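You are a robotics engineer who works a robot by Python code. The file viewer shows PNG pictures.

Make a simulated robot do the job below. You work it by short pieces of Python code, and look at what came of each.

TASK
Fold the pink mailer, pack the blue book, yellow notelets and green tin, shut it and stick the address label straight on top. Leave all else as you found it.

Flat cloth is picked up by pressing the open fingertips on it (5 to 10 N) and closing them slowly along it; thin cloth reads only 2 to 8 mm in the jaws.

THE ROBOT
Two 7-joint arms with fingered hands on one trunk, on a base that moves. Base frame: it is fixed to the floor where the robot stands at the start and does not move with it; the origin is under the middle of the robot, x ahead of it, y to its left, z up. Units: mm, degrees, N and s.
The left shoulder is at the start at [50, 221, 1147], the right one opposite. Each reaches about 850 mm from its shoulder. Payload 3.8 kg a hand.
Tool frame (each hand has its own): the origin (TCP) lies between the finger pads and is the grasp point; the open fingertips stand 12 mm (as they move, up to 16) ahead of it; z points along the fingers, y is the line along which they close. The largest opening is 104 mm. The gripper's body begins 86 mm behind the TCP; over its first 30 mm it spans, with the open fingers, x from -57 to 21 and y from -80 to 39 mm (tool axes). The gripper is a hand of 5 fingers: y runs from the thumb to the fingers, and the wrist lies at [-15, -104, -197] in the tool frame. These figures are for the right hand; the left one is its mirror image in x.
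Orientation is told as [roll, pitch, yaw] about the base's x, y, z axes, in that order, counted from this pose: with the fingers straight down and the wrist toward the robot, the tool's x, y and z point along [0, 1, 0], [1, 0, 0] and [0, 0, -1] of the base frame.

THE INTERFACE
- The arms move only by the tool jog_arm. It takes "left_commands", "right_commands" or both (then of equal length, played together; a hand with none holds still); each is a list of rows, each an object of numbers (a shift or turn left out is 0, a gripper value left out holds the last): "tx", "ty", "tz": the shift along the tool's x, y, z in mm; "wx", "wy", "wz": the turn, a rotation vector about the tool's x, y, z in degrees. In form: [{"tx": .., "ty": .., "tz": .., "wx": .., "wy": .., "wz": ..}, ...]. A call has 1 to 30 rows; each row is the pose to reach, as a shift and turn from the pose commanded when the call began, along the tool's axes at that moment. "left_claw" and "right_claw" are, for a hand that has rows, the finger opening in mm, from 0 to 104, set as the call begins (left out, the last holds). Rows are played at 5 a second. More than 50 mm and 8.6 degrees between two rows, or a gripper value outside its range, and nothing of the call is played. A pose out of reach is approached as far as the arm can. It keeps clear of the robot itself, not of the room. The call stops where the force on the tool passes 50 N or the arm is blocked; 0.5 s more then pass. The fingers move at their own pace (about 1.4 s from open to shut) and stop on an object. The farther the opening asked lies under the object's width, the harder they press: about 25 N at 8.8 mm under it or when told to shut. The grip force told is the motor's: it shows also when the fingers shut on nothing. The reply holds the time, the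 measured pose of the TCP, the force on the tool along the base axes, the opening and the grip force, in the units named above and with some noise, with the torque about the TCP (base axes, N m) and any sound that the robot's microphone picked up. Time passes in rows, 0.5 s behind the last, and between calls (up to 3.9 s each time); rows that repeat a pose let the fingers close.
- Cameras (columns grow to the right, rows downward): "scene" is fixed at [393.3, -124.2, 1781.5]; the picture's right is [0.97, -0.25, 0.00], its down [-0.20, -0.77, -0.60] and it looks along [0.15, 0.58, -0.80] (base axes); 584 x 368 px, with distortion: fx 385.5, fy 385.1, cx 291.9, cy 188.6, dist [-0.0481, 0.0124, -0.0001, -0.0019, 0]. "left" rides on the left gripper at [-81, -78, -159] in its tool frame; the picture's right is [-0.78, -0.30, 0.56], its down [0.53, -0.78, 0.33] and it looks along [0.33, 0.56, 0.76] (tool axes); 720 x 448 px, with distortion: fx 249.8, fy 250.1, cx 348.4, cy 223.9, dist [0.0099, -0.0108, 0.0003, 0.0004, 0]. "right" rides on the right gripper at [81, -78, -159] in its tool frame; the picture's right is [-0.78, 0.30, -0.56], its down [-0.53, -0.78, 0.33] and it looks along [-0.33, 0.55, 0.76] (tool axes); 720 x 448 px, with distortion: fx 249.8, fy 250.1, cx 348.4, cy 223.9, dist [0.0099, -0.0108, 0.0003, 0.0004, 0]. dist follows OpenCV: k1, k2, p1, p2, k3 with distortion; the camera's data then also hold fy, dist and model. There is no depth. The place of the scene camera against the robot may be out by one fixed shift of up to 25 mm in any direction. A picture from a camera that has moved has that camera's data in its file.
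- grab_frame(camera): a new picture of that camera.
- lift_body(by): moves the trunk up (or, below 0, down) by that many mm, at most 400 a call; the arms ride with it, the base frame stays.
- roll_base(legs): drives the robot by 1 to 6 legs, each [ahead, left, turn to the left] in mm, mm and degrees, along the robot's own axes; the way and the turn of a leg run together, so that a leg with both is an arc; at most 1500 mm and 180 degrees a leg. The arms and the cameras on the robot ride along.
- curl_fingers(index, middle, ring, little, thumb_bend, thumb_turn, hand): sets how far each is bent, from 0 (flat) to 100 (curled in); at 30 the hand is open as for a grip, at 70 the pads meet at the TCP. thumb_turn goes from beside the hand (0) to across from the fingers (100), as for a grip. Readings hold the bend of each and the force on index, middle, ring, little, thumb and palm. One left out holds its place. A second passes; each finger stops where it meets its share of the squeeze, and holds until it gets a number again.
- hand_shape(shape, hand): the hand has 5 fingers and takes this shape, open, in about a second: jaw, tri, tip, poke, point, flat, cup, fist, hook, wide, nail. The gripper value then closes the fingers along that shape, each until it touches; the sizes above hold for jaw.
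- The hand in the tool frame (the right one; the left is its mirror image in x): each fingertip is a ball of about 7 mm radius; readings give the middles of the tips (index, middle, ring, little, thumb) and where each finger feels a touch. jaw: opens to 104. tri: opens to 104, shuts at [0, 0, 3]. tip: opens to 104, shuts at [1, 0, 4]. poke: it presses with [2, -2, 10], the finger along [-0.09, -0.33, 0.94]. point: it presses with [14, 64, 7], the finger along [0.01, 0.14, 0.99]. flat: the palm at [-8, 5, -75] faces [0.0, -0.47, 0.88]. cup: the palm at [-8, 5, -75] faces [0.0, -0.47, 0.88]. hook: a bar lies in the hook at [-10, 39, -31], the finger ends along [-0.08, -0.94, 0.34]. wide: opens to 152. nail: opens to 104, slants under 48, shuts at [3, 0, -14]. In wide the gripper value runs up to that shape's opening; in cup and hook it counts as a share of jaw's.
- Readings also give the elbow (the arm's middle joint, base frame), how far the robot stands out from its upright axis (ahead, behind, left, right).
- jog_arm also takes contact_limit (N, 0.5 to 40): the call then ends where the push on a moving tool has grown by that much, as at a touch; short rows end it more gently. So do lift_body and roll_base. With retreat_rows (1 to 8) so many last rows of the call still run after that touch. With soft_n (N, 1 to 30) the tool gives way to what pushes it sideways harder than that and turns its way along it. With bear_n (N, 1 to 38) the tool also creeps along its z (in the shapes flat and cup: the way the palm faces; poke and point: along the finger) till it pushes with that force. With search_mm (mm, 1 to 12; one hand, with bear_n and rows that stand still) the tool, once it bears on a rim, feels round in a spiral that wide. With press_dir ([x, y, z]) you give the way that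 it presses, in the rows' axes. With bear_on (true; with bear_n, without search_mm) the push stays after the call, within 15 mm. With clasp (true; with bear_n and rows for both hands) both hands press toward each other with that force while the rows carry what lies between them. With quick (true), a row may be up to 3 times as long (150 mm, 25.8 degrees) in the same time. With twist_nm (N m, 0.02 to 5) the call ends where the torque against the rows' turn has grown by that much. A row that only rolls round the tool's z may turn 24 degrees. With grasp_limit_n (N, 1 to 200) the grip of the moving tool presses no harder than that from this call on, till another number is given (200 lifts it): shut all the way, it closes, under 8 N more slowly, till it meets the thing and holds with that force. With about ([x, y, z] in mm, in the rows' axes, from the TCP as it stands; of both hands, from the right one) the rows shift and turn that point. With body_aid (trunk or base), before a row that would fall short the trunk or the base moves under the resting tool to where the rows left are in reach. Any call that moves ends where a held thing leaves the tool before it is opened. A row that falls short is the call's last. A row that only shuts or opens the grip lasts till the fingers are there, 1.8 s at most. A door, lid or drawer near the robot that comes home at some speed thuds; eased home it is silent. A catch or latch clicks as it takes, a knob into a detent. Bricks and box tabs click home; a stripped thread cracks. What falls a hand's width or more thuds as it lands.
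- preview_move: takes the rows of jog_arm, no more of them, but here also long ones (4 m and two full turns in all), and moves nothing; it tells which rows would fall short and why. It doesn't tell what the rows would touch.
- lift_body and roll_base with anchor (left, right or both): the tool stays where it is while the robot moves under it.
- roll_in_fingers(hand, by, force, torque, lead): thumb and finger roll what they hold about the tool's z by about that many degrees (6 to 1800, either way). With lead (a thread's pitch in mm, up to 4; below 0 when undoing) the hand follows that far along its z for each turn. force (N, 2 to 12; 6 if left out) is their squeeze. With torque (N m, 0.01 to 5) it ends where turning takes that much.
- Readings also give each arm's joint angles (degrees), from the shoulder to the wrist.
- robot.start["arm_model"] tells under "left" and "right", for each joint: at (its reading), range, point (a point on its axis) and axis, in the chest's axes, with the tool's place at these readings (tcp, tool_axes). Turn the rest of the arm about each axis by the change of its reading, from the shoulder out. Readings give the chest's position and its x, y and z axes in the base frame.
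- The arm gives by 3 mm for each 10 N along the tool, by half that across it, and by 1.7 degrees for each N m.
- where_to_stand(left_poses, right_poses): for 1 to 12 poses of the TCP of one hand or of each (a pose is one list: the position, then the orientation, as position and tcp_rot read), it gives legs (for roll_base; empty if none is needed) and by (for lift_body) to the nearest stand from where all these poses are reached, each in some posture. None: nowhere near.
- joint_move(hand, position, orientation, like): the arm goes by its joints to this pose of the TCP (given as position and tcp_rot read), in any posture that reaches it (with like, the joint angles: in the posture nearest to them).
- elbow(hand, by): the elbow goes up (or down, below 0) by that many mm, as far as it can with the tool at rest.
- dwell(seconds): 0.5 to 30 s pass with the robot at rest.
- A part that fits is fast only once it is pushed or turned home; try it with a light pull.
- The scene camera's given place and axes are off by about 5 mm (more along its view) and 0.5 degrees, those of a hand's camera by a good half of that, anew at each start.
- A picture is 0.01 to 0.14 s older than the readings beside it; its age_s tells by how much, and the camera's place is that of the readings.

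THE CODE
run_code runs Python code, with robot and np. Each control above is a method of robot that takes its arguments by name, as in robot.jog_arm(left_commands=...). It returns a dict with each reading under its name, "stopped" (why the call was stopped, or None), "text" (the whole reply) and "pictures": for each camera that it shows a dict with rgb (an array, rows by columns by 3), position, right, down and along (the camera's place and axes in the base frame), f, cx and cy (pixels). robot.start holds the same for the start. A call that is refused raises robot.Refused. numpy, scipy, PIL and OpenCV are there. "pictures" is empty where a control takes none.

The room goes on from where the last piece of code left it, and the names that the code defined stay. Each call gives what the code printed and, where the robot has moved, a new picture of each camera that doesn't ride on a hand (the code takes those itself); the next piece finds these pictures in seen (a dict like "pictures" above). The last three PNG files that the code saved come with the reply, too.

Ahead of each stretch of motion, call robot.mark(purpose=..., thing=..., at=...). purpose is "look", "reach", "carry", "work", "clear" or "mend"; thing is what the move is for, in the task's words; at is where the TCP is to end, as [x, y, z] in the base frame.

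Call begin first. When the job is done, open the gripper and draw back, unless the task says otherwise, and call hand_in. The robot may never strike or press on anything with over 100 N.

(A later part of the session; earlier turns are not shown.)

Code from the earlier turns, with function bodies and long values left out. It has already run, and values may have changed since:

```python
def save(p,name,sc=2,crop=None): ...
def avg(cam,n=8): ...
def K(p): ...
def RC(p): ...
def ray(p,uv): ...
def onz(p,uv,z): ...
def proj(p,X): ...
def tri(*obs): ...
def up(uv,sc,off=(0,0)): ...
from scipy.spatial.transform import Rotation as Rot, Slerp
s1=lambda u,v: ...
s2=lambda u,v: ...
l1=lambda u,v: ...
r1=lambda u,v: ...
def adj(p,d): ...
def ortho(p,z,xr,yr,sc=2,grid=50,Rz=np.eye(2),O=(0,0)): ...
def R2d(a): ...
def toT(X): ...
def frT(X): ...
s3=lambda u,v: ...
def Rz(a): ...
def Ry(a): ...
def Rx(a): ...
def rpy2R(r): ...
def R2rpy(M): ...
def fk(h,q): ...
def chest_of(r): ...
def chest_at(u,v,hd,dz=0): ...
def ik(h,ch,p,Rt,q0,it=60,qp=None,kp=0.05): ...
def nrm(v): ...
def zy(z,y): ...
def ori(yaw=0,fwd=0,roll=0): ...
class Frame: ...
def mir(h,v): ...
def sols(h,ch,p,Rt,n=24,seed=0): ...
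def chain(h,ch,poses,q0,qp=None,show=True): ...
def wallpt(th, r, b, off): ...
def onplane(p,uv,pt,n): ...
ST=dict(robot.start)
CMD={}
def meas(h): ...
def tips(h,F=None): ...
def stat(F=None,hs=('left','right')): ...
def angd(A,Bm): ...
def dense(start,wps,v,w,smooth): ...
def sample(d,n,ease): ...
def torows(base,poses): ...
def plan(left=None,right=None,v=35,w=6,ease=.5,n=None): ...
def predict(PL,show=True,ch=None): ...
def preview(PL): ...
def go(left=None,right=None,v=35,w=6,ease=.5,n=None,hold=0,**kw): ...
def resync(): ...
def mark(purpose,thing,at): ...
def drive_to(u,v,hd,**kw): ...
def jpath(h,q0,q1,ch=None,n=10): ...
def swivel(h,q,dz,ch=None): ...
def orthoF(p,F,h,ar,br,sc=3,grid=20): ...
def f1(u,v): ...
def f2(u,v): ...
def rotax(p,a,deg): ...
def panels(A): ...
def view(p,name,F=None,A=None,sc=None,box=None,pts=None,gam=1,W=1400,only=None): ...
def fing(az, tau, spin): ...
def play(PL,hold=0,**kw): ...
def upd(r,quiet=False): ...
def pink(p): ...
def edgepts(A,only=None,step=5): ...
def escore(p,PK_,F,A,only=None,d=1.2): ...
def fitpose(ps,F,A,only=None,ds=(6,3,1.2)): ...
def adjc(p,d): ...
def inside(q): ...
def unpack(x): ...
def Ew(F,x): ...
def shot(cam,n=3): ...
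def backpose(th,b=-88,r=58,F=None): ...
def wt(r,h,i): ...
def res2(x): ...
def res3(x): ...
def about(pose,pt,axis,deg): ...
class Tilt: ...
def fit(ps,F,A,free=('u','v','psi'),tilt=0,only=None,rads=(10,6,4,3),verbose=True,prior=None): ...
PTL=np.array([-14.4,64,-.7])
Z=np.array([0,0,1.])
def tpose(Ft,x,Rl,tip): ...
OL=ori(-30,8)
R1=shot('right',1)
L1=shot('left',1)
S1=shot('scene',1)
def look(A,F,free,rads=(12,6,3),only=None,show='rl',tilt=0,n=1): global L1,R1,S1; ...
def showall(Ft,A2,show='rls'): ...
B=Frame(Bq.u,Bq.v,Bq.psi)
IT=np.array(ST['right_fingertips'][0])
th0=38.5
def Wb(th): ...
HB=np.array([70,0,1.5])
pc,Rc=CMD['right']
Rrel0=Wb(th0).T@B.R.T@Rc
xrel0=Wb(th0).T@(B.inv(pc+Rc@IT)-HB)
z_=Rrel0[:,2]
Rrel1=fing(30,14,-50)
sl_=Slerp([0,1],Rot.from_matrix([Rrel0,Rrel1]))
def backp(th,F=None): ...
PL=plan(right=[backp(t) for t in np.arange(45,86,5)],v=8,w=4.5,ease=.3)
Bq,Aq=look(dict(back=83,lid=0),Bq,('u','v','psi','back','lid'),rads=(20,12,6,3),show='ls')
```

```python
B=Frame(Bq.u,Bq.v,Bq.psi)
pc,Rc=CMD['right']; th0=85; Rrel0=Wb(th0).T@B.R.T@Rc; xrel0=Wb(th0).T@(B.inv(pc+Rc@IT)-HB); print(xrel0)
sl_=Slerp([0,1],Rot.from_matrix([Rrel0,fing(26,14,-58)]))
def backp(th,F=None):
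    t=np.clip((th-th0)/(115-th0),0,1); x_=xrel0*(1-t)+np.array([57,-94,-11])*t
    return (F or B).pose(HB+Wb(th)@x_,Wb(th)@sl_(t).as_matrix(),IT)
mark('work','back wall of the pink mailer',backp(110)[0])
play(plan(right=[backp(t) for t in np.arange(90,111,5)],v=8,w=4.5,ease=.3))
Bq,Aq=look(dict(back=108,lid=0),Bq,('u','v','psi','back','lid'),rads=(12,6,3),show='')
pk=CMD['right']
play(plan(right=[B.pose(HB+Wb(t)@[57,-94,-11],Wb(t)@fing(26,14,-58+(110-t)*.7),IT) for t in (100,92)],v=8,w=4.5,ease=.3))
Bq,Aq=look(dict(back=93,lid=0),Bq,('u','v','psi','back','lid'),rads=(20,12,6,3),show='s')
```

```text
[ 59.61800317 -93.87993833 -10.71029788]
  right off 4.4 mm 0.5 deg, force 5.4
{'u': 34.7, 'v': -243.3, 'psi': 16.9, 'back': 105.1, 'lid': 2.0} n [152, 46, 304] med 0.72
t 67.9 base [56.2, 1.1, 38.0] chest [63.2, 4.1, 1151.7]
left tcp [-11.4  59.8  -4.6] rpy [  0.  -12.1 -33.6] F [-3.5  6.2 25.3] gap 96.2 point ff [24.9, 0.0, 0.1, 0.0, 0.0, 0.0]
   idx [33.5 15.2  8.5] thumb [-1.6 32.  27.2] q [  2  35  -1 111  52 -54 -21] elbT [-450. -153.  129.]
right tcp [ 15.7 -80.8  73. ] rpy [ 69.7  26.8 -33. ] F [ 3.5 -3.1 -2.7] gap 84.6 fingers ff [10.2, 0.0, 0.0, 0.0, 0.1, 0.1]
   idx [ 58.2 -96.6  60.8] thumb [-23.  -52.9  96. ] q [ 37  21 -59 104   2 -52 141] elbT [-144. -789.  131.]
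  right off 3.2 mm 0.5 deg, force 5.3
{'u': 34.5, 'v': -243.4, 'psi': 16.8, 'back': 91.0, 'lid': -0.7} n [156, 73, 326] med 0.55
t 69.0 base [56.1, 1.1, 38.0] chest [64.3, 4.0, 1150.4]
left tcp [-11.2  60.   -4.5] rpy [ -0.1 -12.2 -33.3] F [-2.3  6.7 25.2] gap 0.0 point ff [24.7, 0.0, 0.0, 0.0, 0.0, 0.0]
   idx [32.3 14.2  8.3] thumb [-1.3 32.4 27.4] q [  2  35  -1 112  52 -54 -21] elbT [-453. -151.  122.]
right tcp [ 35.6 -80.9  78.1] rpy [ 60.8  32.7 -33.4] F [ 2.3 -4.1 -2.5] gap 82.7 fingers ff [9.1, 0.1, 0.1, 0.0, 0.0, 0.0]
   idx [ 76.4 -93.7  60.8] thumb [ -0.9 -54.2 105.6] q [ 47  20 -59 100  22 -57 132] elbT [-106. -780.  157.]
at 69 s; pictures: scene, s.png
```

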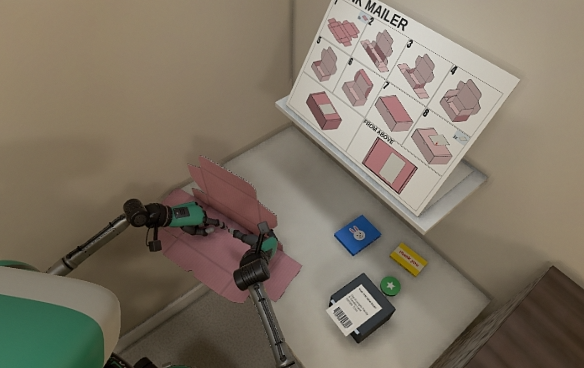

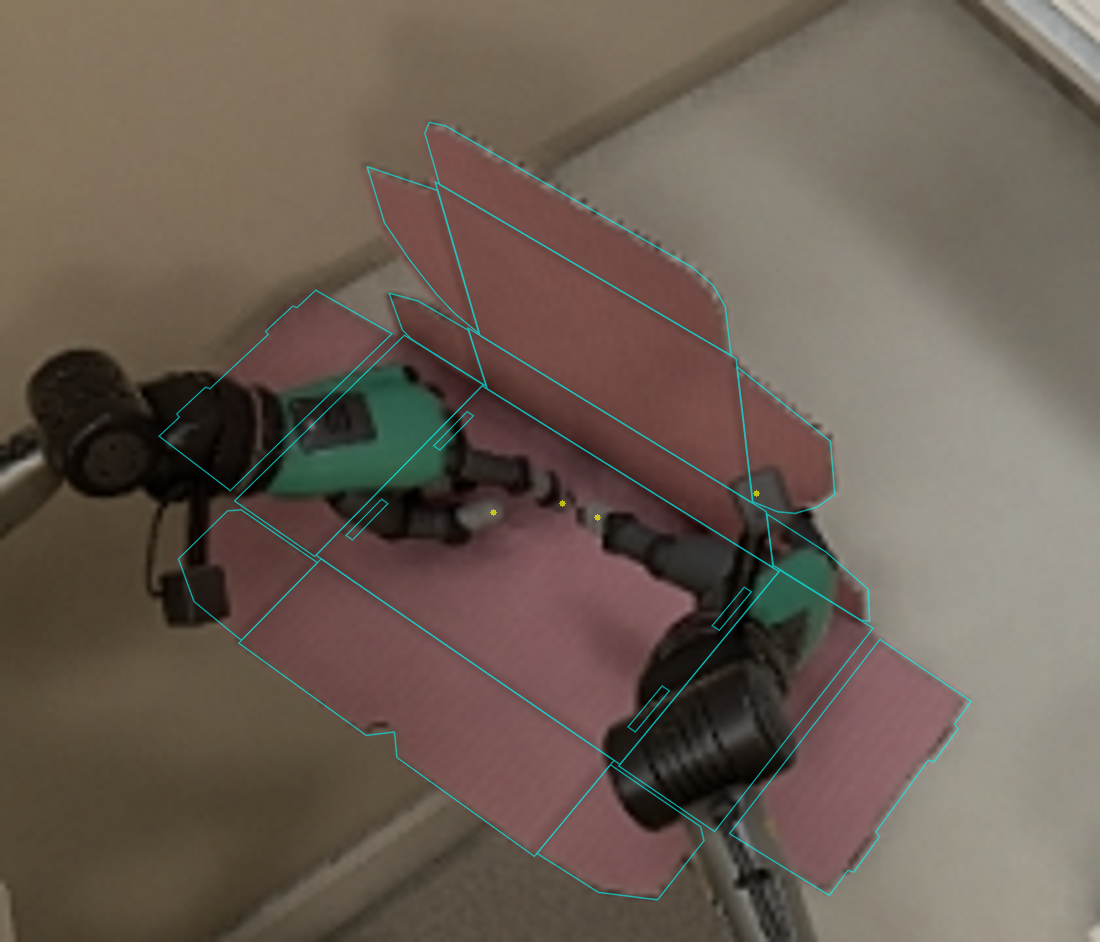

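```python
def bp(t,F=None,x=(59,-98,-12)): return (F or B).pose(HB+Wb(t)@np.array(x,float),Wb(t)@fing(24,15,np.interp(t,[38,85,110,130],[-25,-42,-58,-75])),IT)
mark('work','back wall of the pink mailer',bp(60)[0])
play(plan(right=[bp(t) for t in (85,78,70,60)],v=8,w=4.5,ease=.3),hold=2)
Bq,Aq=look(dict(back=65,lid=0),Bq,('u','v','psi','back','lid'),rads=(20,12,6,3),show='s')
```

```text
right off 3.2 mm 0.2 deg, force 1.8
{'u': 34.4, 'v': -243.4, 'psi': 16.7, 'back': 73.5, 'lid': -4.4} n [182, 97, 311] med 0.65
t 70.9 base [56.1, 1.1, 38.1] chest [64.0, 4.3, 1150.7]
left tcp [-11.1  59.9  -4.6] rpy [ -0.2 -12.1 -33.2] F [-1.6  4.7 23.7] gap 0.0 point ff [23.9, 0.0, 0.0, 0.0, 0.0, 0.1]
   idx [32.6 14.2  8.1] thumb [-1.  32.3 27.3] q [  2  35  -1 111  52 -54 -21] elbT [-452. -155.  129.]
right tcp [ 74.5 -86.2  79. ] rpy [ 44.   49.4 -40. ] F [ 1.  -0.2 -1.5] gap 63.8 fingers ff [1.5, 0.0, 0.1, 0.0, 0.1, 0.0]
   idx [ 98.  -88.2  64. ] thumb [ 48.1 -61.9 117.9] q [ 60  13 -55  77  53 -68 116] elbT [ -66. -730.  202.]
at 71 s; pictures: scene, s.png
```

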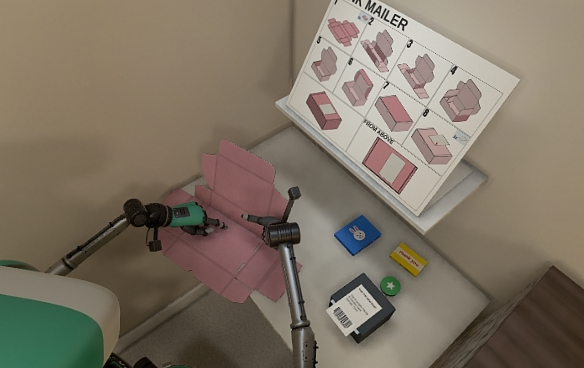

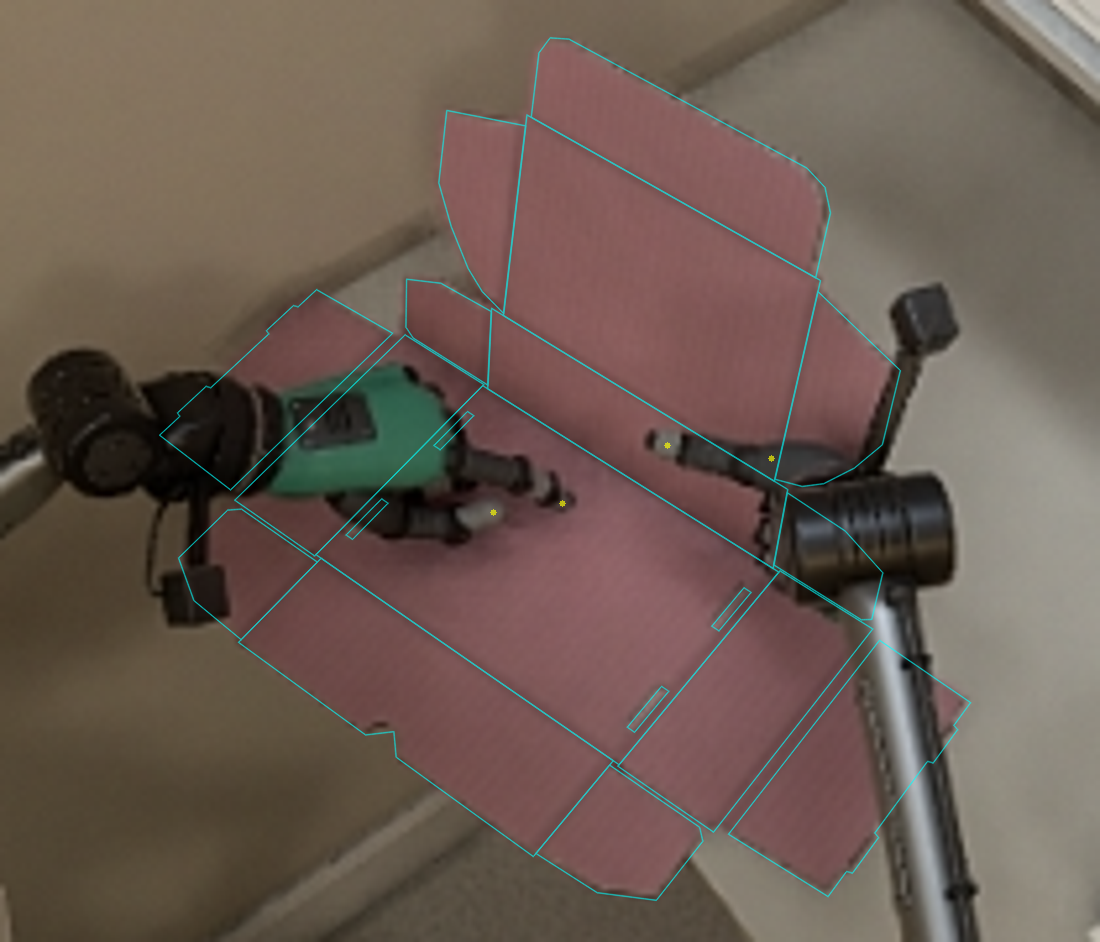

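```python
IT0=IT.copy()
p1,R1_=bp(40); wr=[bp(50),(p1,R1_),(p1-R1_[:,2]*25+B.R@[6,-8,-3],R1_),(p1-R1_[:,2]*50+B.R@[8,-35,-8],R1_)]
mark('clear','back wall of the pink mailer',wr[-1][0])
PL=plan(right=wr,v=12,w=5,ease=.3); predict(PL); play(PL)
Bq,Aq=look(dict(back=55,lid=0),Bq,('u','v','psi','back','lid','ebR','dustR'),rads=(20,12,6,3),show='ls')
```

```text
pred right 10 rows; err 0.0 q [ 69  11 -49  53  69 -79  96] elb [ -46. -717.  241.] elb v -719.0 -680.0 wr v max -439.0 wr [ 210. -509.  258.]
  right off 3.1 mm 0.3 deg, force 1.4
{'u': 34.1, 'v': -242.6, 'psi': 16.5, 'back': 44.7, 'lid': 18.0, 'ebR': -3.7, 'dustR': -14.9} n [134, 121, 253] med 0.50
t 74.0 base [56.1, 1.1, 38.0] chest [63.9, 4.1, 1150.7]
left tcp [-11.2  58.8  -4.3] rpy [ -0.1 -12.2 -33.1] F [-1.5  3.8 23.9] gap 0.0 point ff [24.6, 0.1, 0.1, 0.0, 0.0, 0.0]
   idx [32.6 13.1  8.5] thumb [-1.1 31.1 27.6] q [  2  35  -1 111  52 -54 -21] elbT [-452. -155.  129.]
right tcp [ 116.  -169.2   81.4] rpy [ 27.5  59.3 -49.5] F [ 0.9 -0.8 -0.7] gap 61.7 fingers ff [0.1, 0.1, 0.0, 0.0, 0.0, 0.1]
   idx [ 134.7 -169.8   62.8] thumb [  98.  -146.5  125.7] q [ 69   9 -48  51  68 -80  95] elbT [ -44. -710.  240.]
at 74 s; pictures: scene, l.png, s.png
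```

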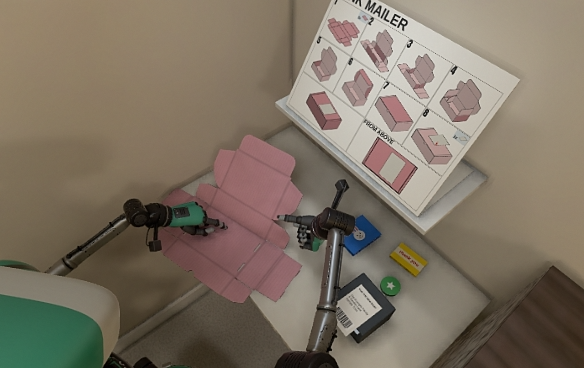

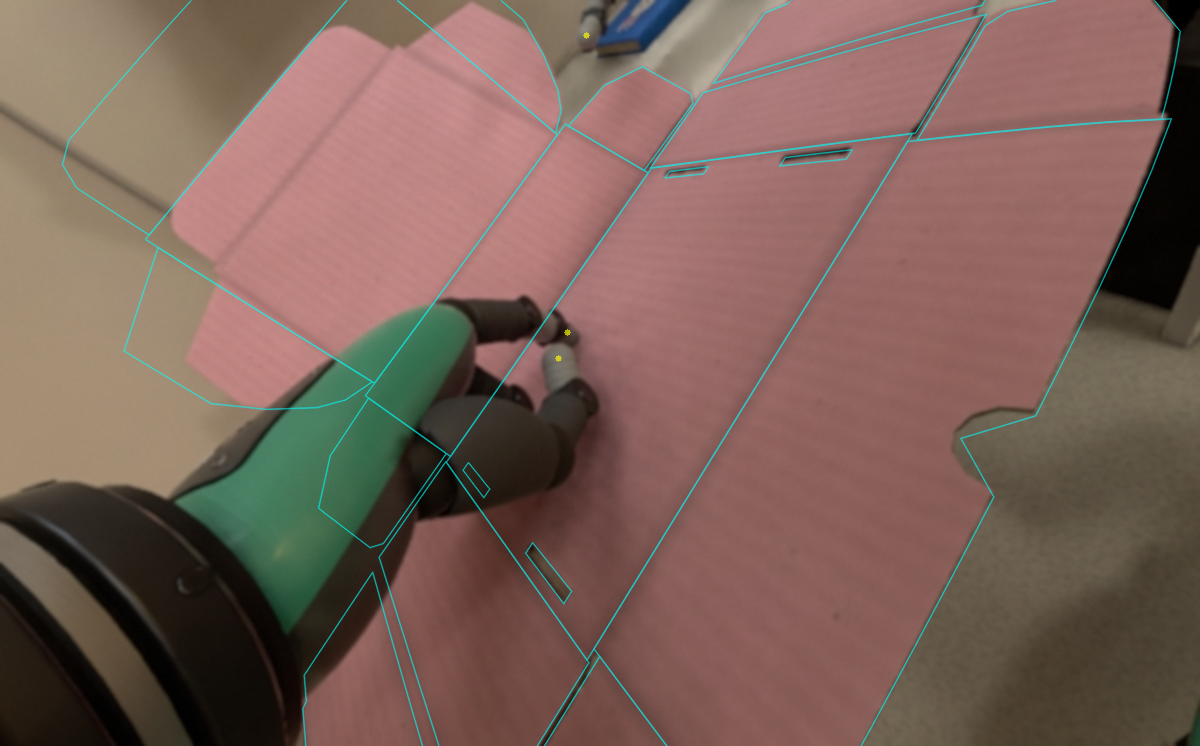

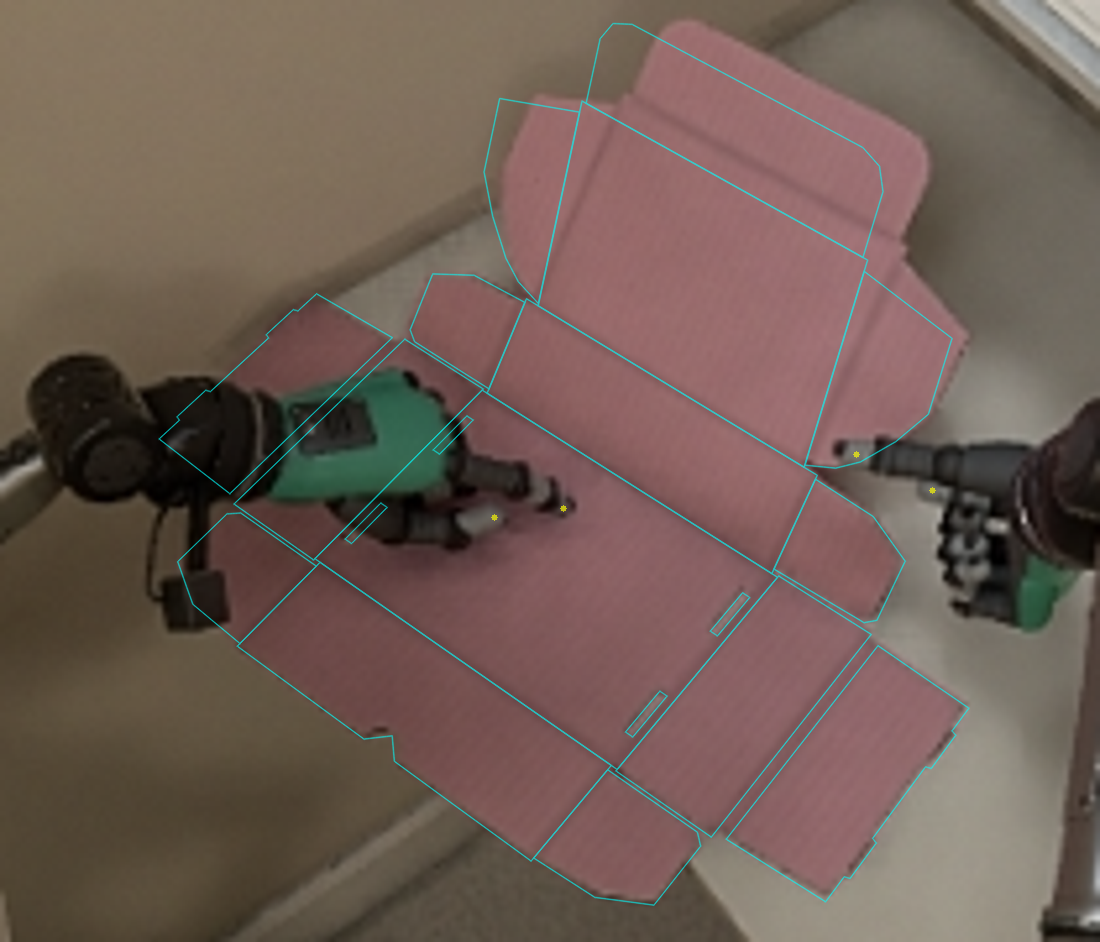

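```python
B=Frame(34.3,-243,16.6); TH=np.array([0,-60,2.]); HF=np.array([-70,0,1.5])
def fp(th,b=-80,r=52,F=None,off=9.7,yaw=None):
    t=np.radians(th); x_=HF+r*np.array([-np.cos(t),0,np.sin(t)])-off*np.array([np.sin(t),0,np.cos(t)])+[0,b,0]
    return (F or B).pose(x_,ori(np.interp(th,[0,150],[28,10]) if yaw is None else yaw,np.interp(th,[0,90,155],[68,52,22])),TH)
Rp=[('w1',B.pose([-20,-210,130],ori(45,20,15),TH)),('w2',B.pose([-165,-110,30],ori(30,58),TH)),('w3',B.pose([-165,-95,-22],ori(28,68),TH))]+[(str(t),fp(t)) for t in (-22,0,45,90,120,155)]
ch=chest_of(ST); chain('right',ch,Rp,ST['right_joint angles'])
OL=ori(-80,5); Lp=[('up',B.pose([30,12,28],ori(-40,8),PTL)),('hold',B.pose([16,0,12],OL,PTL))]
chain('left',ch,Lp,ST['left_joint angles'])
preview(plan(right=[p for n,p in Rp]))
```

```text
w1         [ 57  37 -52 103  73 -48   2] err 0/0 elb [ -78. -853.  218.] wr [  83. -575.  292.]
w2         [-24   5 -35 123 -46   2  32] err 0/0 elb [-438. -787.  106.] wr [-214. -546.   98.]
w3         [-31 -13 -24 106 -46  33  20] err 0/0 elb [-479. -712.  130.] wr [-230. -533.   11.]
-22        [-21 -16 -22  98 -46  31  21] err 0/0 elb [-439. -687.  111.] wr [-186. -505.    6.]
0          [-23 -15 -25 103 -47  28  23] err 0/0 elb [-448. -694.  114.] wr [-193. -507.   25.]
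45         [-23 -15 -32 112 -53   7  26] err 0/0 elb [-450. -691.  116.] wr [-193. -487.   93.]
90         [-12 -14 -37 112 -52 -15  27] err 0/0 elb [-403. -680.   97.] wr [-164. -457.  141.]
120        [  1 -16 -37 107 -41 -38  21] err 0/0 elb [-343. -654.   91.] wr [-122. -427.  181.]
155        [ 13 -23 -32  95 -34 -54  18] err 0/0 elb [-293. -612.  107.] wr [ -66. -393.  200.]
up         [  8  40  -2 110  59 -62 -25] err 0/0 elb [-431. -132.  142.] wr [-107. -119.  199.]
hold       [ 35  38 -17  80  81 -83 -70] err 0/0 elb [-330. -119.  170.] wr [ -7. -60. 193.]
preview: ['every row is in reach']
at 74 s; pictures: scene
```

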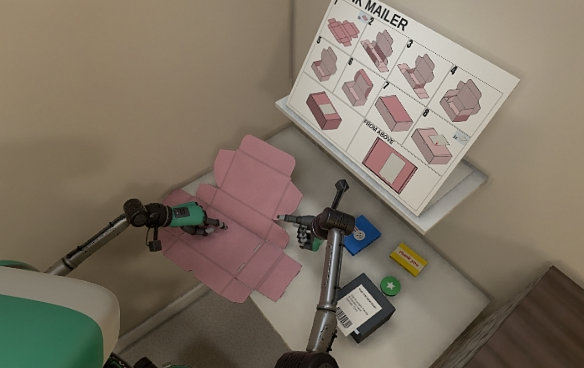

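```python
OL=ori(-78,-2); mark('reach','front wall of the pink mailer',fp(-22)[0])
upd(robot.curl_fingers(hand='right',index=93,thumb_bend=30)); print(ST['right_fingertips']); CMD['right']=meas('right')
pl=meas('left')
PL=plan(left=[(CMD['left'][0]+Z*22,CMD['left'][1]),B.pose([24,8,30],ori(-58,3),PTL),B.pose([16,0,13],OL,PTL)],right=[B.pose([40,-200,130],ori(45,25,30),TH),B.pose([-80,-190,90],ori(35,45,8),TH),B.pose([-170,-115,20],ori(30,60),TH),B.pose([-160,-90,-24],ori(28,68),TH),fp(-24)],v=32,w=6.5)
n=len(PL['right']); Lp_=plan(left=[(CMD['left'][0]+Z*22,CMD['left'][1]),B.pose([24,8,30],ori(-58,3),PTL),B.pose([16,0,13],OL,PTL)],v=10,w=5,n=n); PL['left']=Lp_['left']
predict(PL)
if preview(PL):
    play(PL); go(left=[B.pose([16,0,4],OL,PTL)],n=2,hold=4,bear_n=26)
    Bq,Aq=look(dict(back=44,lid=-2),B,('u','v','psi','back'),show='rs')
```

```text
[[5.2, -13.6, -12.0], [-8.1, -2.9, -47.3], [-25.2, -6.7, -54.6], [-36.8, -8.2, -61.3], [-1.8, -59.0, 1.3]]
pred left 31 rows; err 0.0 q [ 36  39 -19  84  74 -85 -62] elb [-326. -118.  173.] elb v -150.0 -114.0 wr v max -83.0 wr [ -2. -83. 215.]
pred right 31 rows; err 0.0 q [-14  -3 -33  98 -10  25  -4] elb [-400. -739.   88.] elb v -878.0 -717.0 wr v max -504.0 wr [-185. -504.    5.]
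preview: ['every row is in reach']
  left off 8.4 mm 0.3 deg, force 0.9
  right off 1.6 mm 0.2 deg, force 1.1
  left off 1.7 mm 0.4 deg, force 1.1
  right off 1.9 mm 0.2 deg, force 0.6
{'u': 31.5, 'v': -244.7, 'psi': 17.5, 'back': 43.7} n [257, 172, 300] med 0.60
t 86.1 base [56.1, 1.1, 38.0] chest [62.6, 3.6, 1151.5]
left tcp [23.9 63.7  7.1] rpy [  0.3  -1.4 -78.7] F [-2.3  6.2 23.7] gap 0.1 point ff [24.3, 0.0, 0.1, 0.0, 0.1, 0.0]
   idx [23.1 -1.   9.5] thumb [12.1 31.8 33.9] q [ 34  38 -18  82  77 -83 -65] elbT [-328. -120.  169.]
right tcp [-96.8 -66.3  28.3] rpy [  0.4 -67.9  26.7] F [-0.1 -0.3 -0.5] gap 49.7 fingers ff [0.0, 0.1, 0.1, 0.0, 0.1, 0.1]
   idx [-141.3  -82.4   32.5] thumb [-116.2  -76.3  -26.9] q [  64   16 -124   98  113   85  -56] elbT [ -73. -752.  191.]
at 86 s; pictures: scene, r.png, s.png
```

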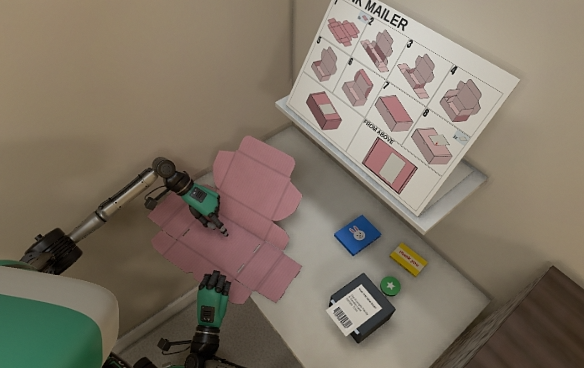

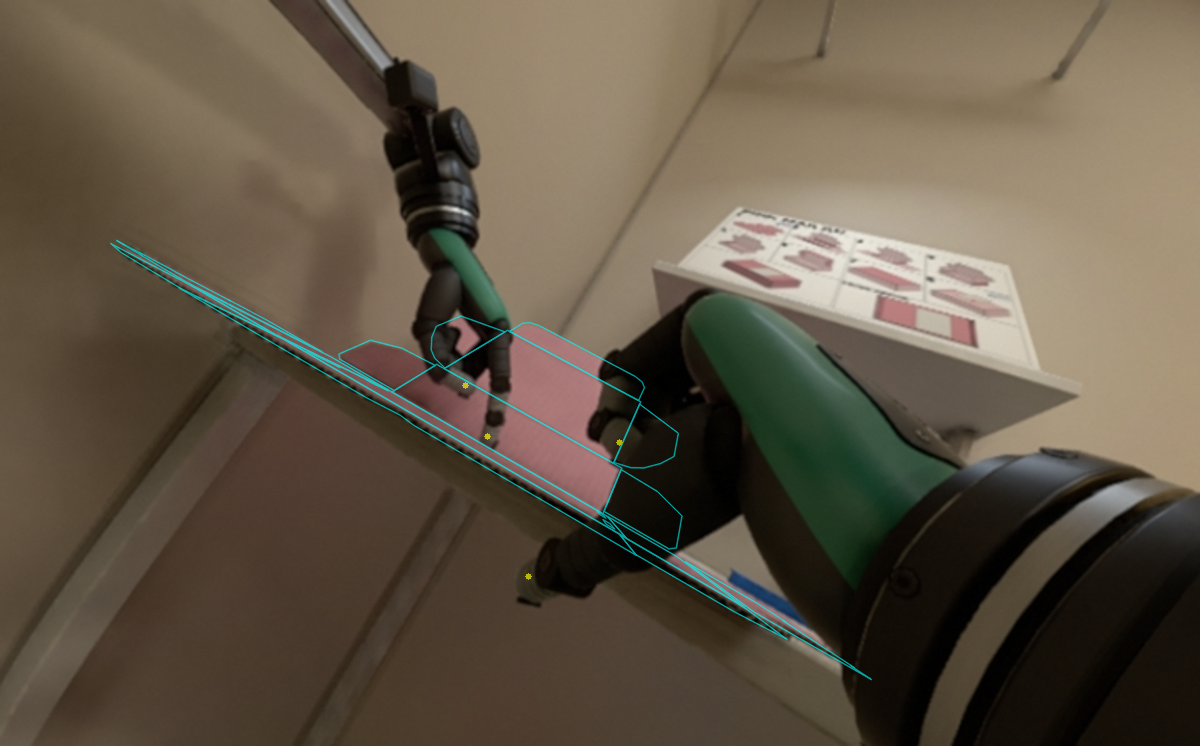

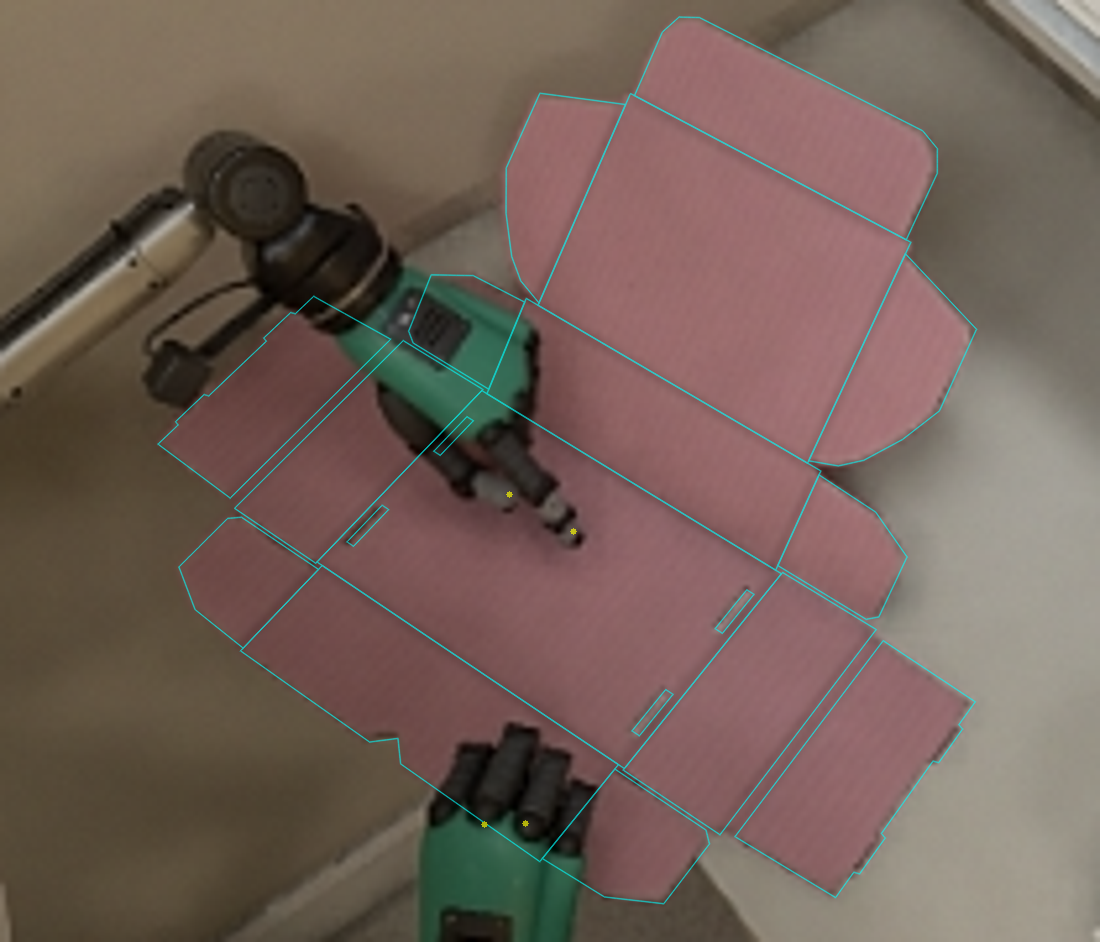

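```python
B=Frame(Bq.u,Bq.v,Bq.psi); TH=np.array([-1.8,-59,1.3])
PL=plan(right=[fp(t) for t in np.arange(-15,91,7.5)],v=9,w=5,ease=.3); predict(PL)
PL2=plan(right=[fp(t) for t in np.arange(-15,156,10)],v=9,w=5,ease=.3); predict(PL2)
if preview(PL2):
    mark('work','front wall of the pink mailer',fp(155)[0]); play(PL)
    Bq,Aq=look(dict(back=44,lid=-2,front=88),B,('u','v','psi','front'),show='rs')
```

```text
pred right 13 rows; err 0.0 q [  71   19 -109  112  144   81  -77] elb [ -50. -756.  232.] elb v -764.0 -755.0 wr v max -461.0 wr [-165. -461.  140.]
pred right 23 rows; err 0.0 q [  38    3  -57   96  164   68 -129] elb [-157. -702.  122.] elb v -764.0 -702.0 wr v max -395.0 wr [ -68. -395.  199.]
preview: ['every row is in reach']
  right off 4.7 mm 0.5 deg, force 4.1
{'u': 34.6, 'v': -245.8, 'psi': 18.6, 'front': 87.6} n [321, 290, 331] med 0.79
t 89.2 base [56.1, 1.1, 38.0] chest [64.1, 3.6, 1152.3]
left tcp [21.7 62.5  5.7] rpy [  0.4  -1.6 -79.4] F [ 1.1  1.5 22.4] gap 0.1 point ff [22.4, 0.0, 0.0, 0.1, 0.0, 0.0]
   idx [20.1 -2.2  8.3] thumb [ 9.5 30.8 32.6] q [ 34  38 -18  83  76 -83 -65] elbT [-328. -120.  168.]
right tcp [-54.8 -63.6 102.2] rpy [  0.4 -51.7  15.5] F [-3.  -0.1 -2.7] gap 46.4 fingers ff [0.1, 0.0, 0.0, 0.0, 3.6, 0.0]
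   idx [-98.6 -69.9 119.3] thumb [-80.2 -78.9  61.2] q [  71   19 -108  113  144   82  -78] elbT [ -48. -753.  228.]
at 89 s; pictures: scene, r.png, s.png
```

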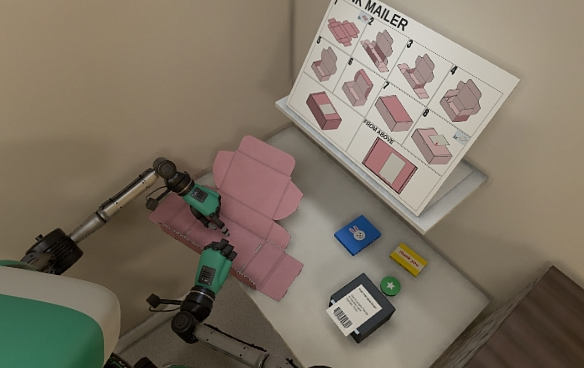

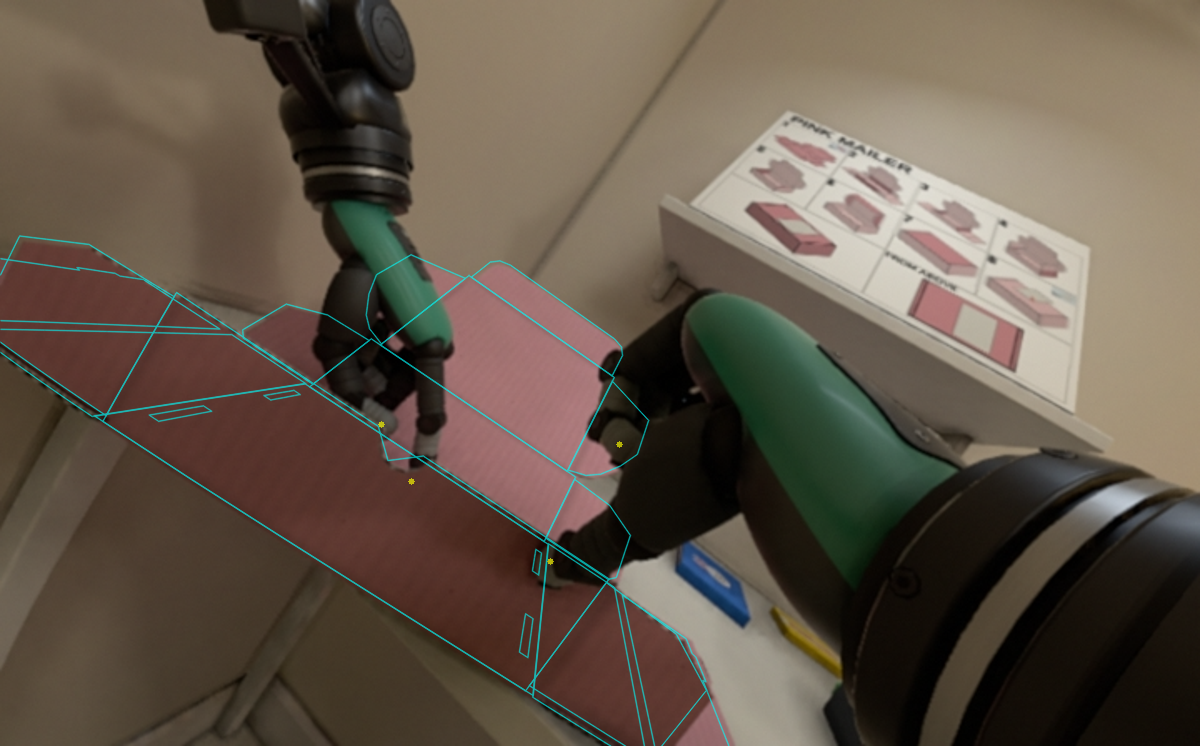

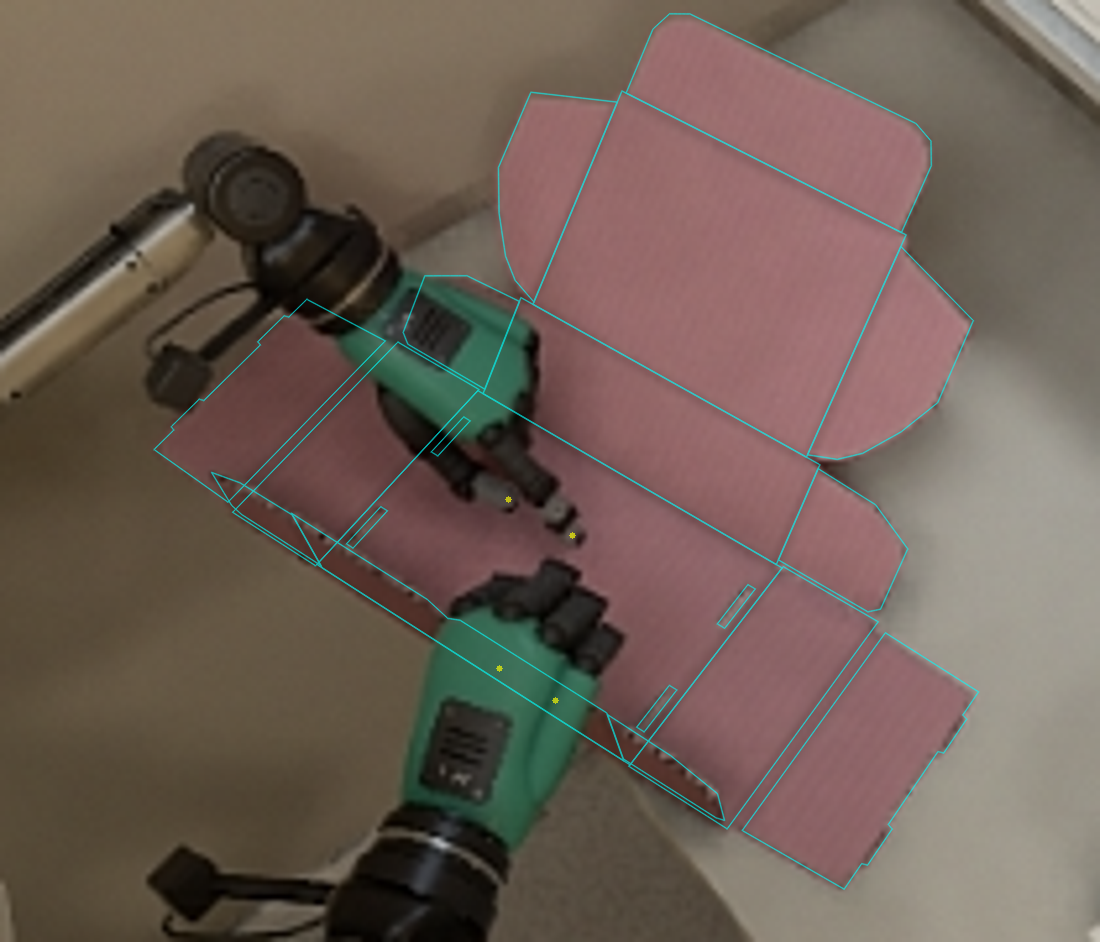

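```python
print(ST['right_fingertips'][4],ST['right_bend'],B.inv(CMD['right'][0]).round(1),B.inv(meas('right')[0]).round(1))
B=Frame(Bq.u,Bq.v,Bq.psi); TH=np.array(ST['right_fingertips'][4])
def fp2(th,b=-80,r=47,F=None,off=8):
    t=np.radians(th); x_=HF+r*np.array([-np.cos(t),0,np.sin(t)])-off*np.array([np.sin(t),0,np.cos(t)])+[0,b,0]
    return (F or B).pose(x_,ori(np.interp(th,[90,150],[16,16]),np.interp(th,[90,160],[52,22])),TH)
PL=plan(right=[fp2(t,r=np.interp(t,[90,110],[54,48])) for t in np.arange(97.5,158,7.5)],v=8,w=4.5,ease=.3); predict(PL)
if preview(PL):
    play(PL); print(ST['right_fingertips'][4])
    Bq,Aq=look(dict(back=44,lid=-2,front=150),B,('u','v','psi'),show='rl')
```

```text
[-7.9, -49.9, 2.9] [93.0, 93.0, 95.0, 96.0, 33.0, 100.0] [-46.5 -67.8 100.8] [-50.8 -66.8 102.2]
pred right 11 rows; err 0.0 q [  29    1  -51   98  164   60 -143] elb [-193. -702.  103.] elb v -758.0 -702.0 wr v max -410.0 wr [ -69. -410.  190.]
preview: ['every row is in reach']
  right off 13.4 mm 0.7 deg, force 19.0
[-10.2, -48.8, 3.8]
{'u': 34.2, 'v': -246.2, 'psi': 18.4} n [239, 220, 331] med 0.82
t 91.9 base [56.1, 1.1, 38.0] chest [61.6, 0.5, 1151.3]
left tcp [22.2 62.1  7.5] rpy [  0.6  -1.3 -79. ] F [ 1.9 -1.8 21.4] gap 95.9 point ff [21.5, 0.0, 0.0, 0.1, 0.0, 0.0]
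   idx [21.6 -2.   8.7] thumb [10.1 30.1 34.2] q [ 34  38 -18  83  76 -82 -64] elbT [-327. -124.  167.]
right tcp [  8.2 -56.2  61.5] rpy [  0.2 -22.4  16.1] F [-6.8  2.  17.6] gap 46.3 fingers ff [0.0, 0.0, 0.0, 0.0, 19.0, 0.0]
   idx [-22.2 -58.9  97.9] thumb [-30.9 -78.1  39.4] q [  30    0  -50   99  165   63 -144] elbT [-190. -698.  107.]
at 92 s; pictures: scene, r.png, l.png
```

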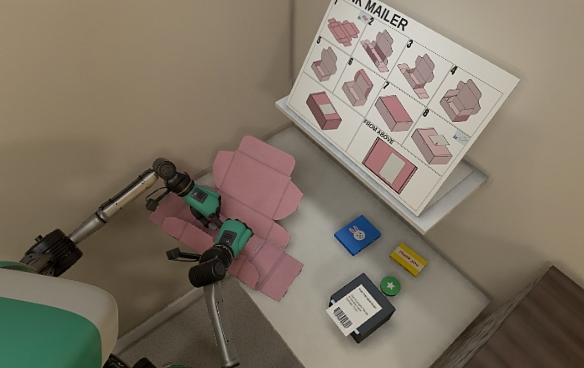

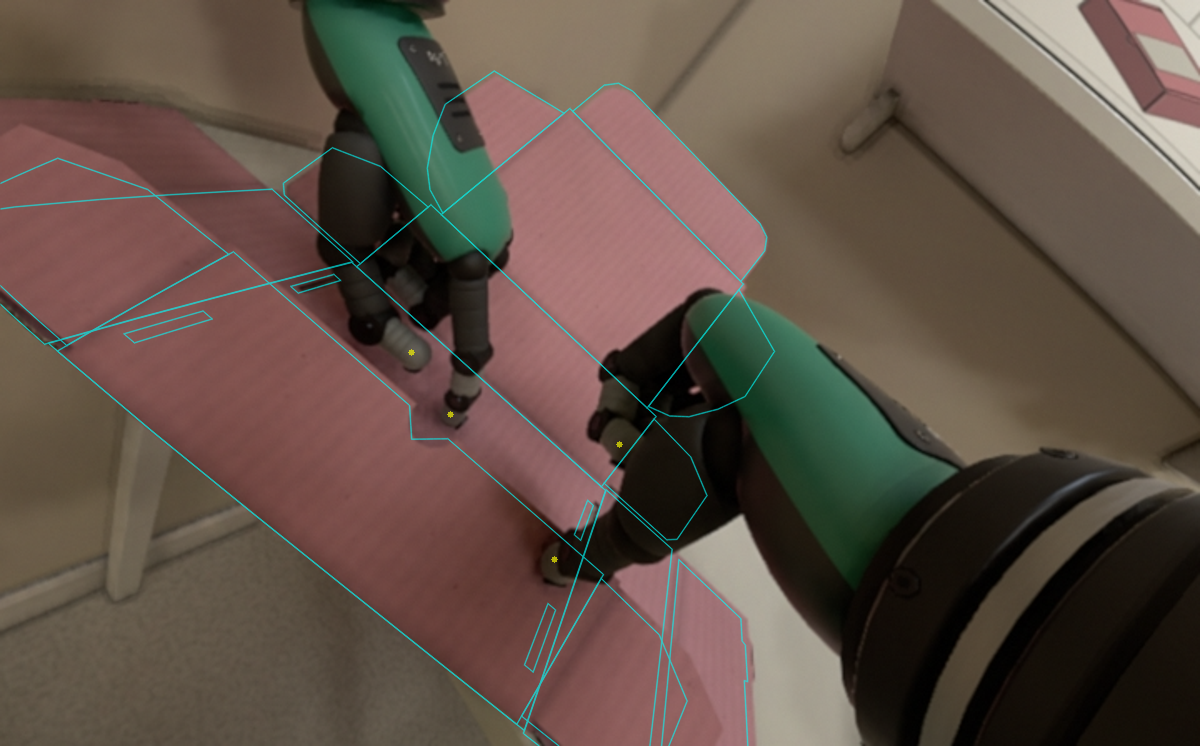

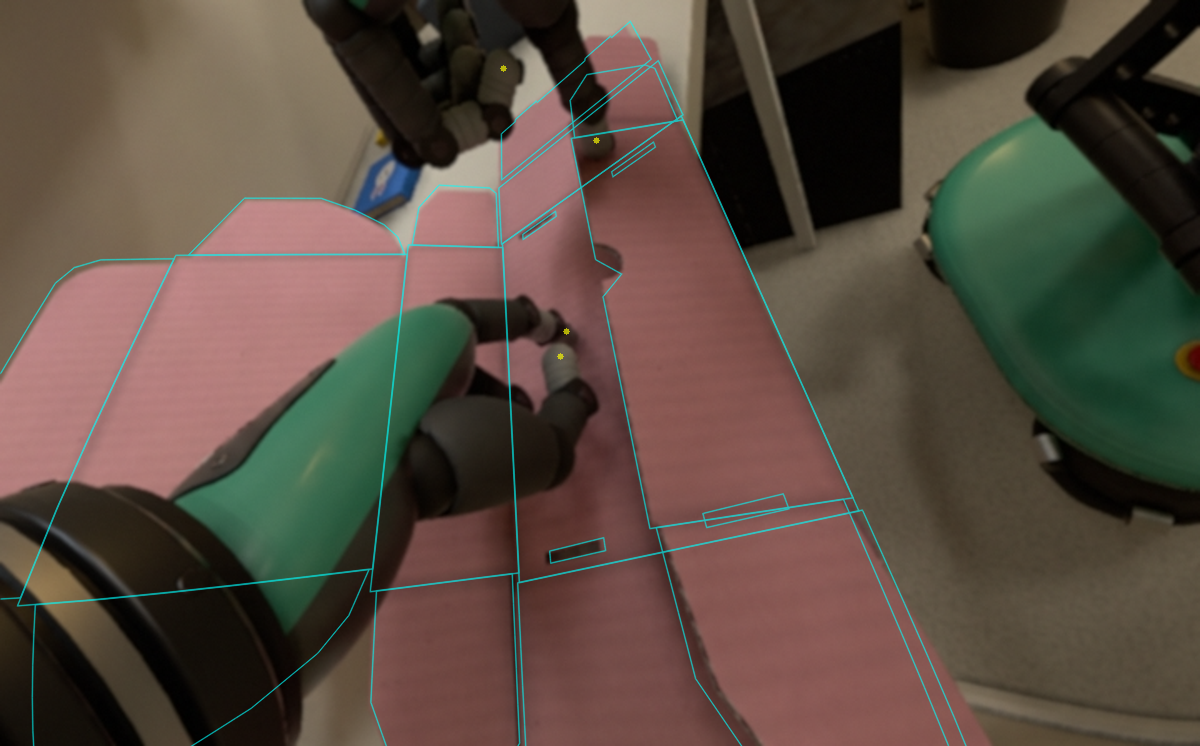

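```python
TH=np.array([-6,-52,2.5])
wr=[fp2(t,r=48,off=10) for t in (145,130,115,100,90)]+[B.pose([-105,-82,48],ori(16,50),TH)]
mark('clear','front wall of the pink mailer',wr[-1][0])
PL=plan(right=wr,v=12,w=5,ease=.3); predict(PL); play(PL); print(ST['right_fingertips'][4])
Bq,Aq=look(dict(back=44,lid=-2,front=88),B,('u','v','psi','front','efL','efR'),show='rls',rads=(20,12,6,3))
```

```text
pred right 9 rows; err 0.0 q [   8   11  -56  115  120   41 -118] elb [-291. -777.   76.] elb v -777.0 -709.0 wr v max -416.0 wr [-187. -471.  136.]
[-10.0, -43.3, 4.8]
{'u': 35.3, 'v': -246.4, 'psi': 18.6, 'front': 72.3, 'efL': -1.1, 'efR': -1.9} n [345, 186, 367] med 0.77
t 94.6 base [56.1, 1.1, 38.0] chest [63.8, 1.5, 1151.8]
left tcp [22.2 61.5  7.2] rpy [  0.3  -1.7 -79.3] F [ 2.2 -1.1 23.7] gap 0.1 point ff [23.6, 0.0, 0.0, 0.0, 0.0, 0.0]
   idx [19.5 -2.1  7.6] thumb [10.  29.7 34.2] q [ 34  38 -18  83  76 -82 -65] elbT [-327. -119.  169.]
right tcp [-77.2 -67.4  90.2] rpy [ -0.2 -50.2  16. ] F [-0.3  0.3 -0.5] gap 43.7 fingers ff [0.0, 0.0, 0.1, 0.1, 0.0, 0.0]
   idx [-120.6  -73.5  108.4] thumb [-97.5 -83.7  53.9] q [  11   13  -59  115  119   45 -115] elbT [-269. -780.   79.]
at 95 s; pictures: scene, r.png, l.png, s.png
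```

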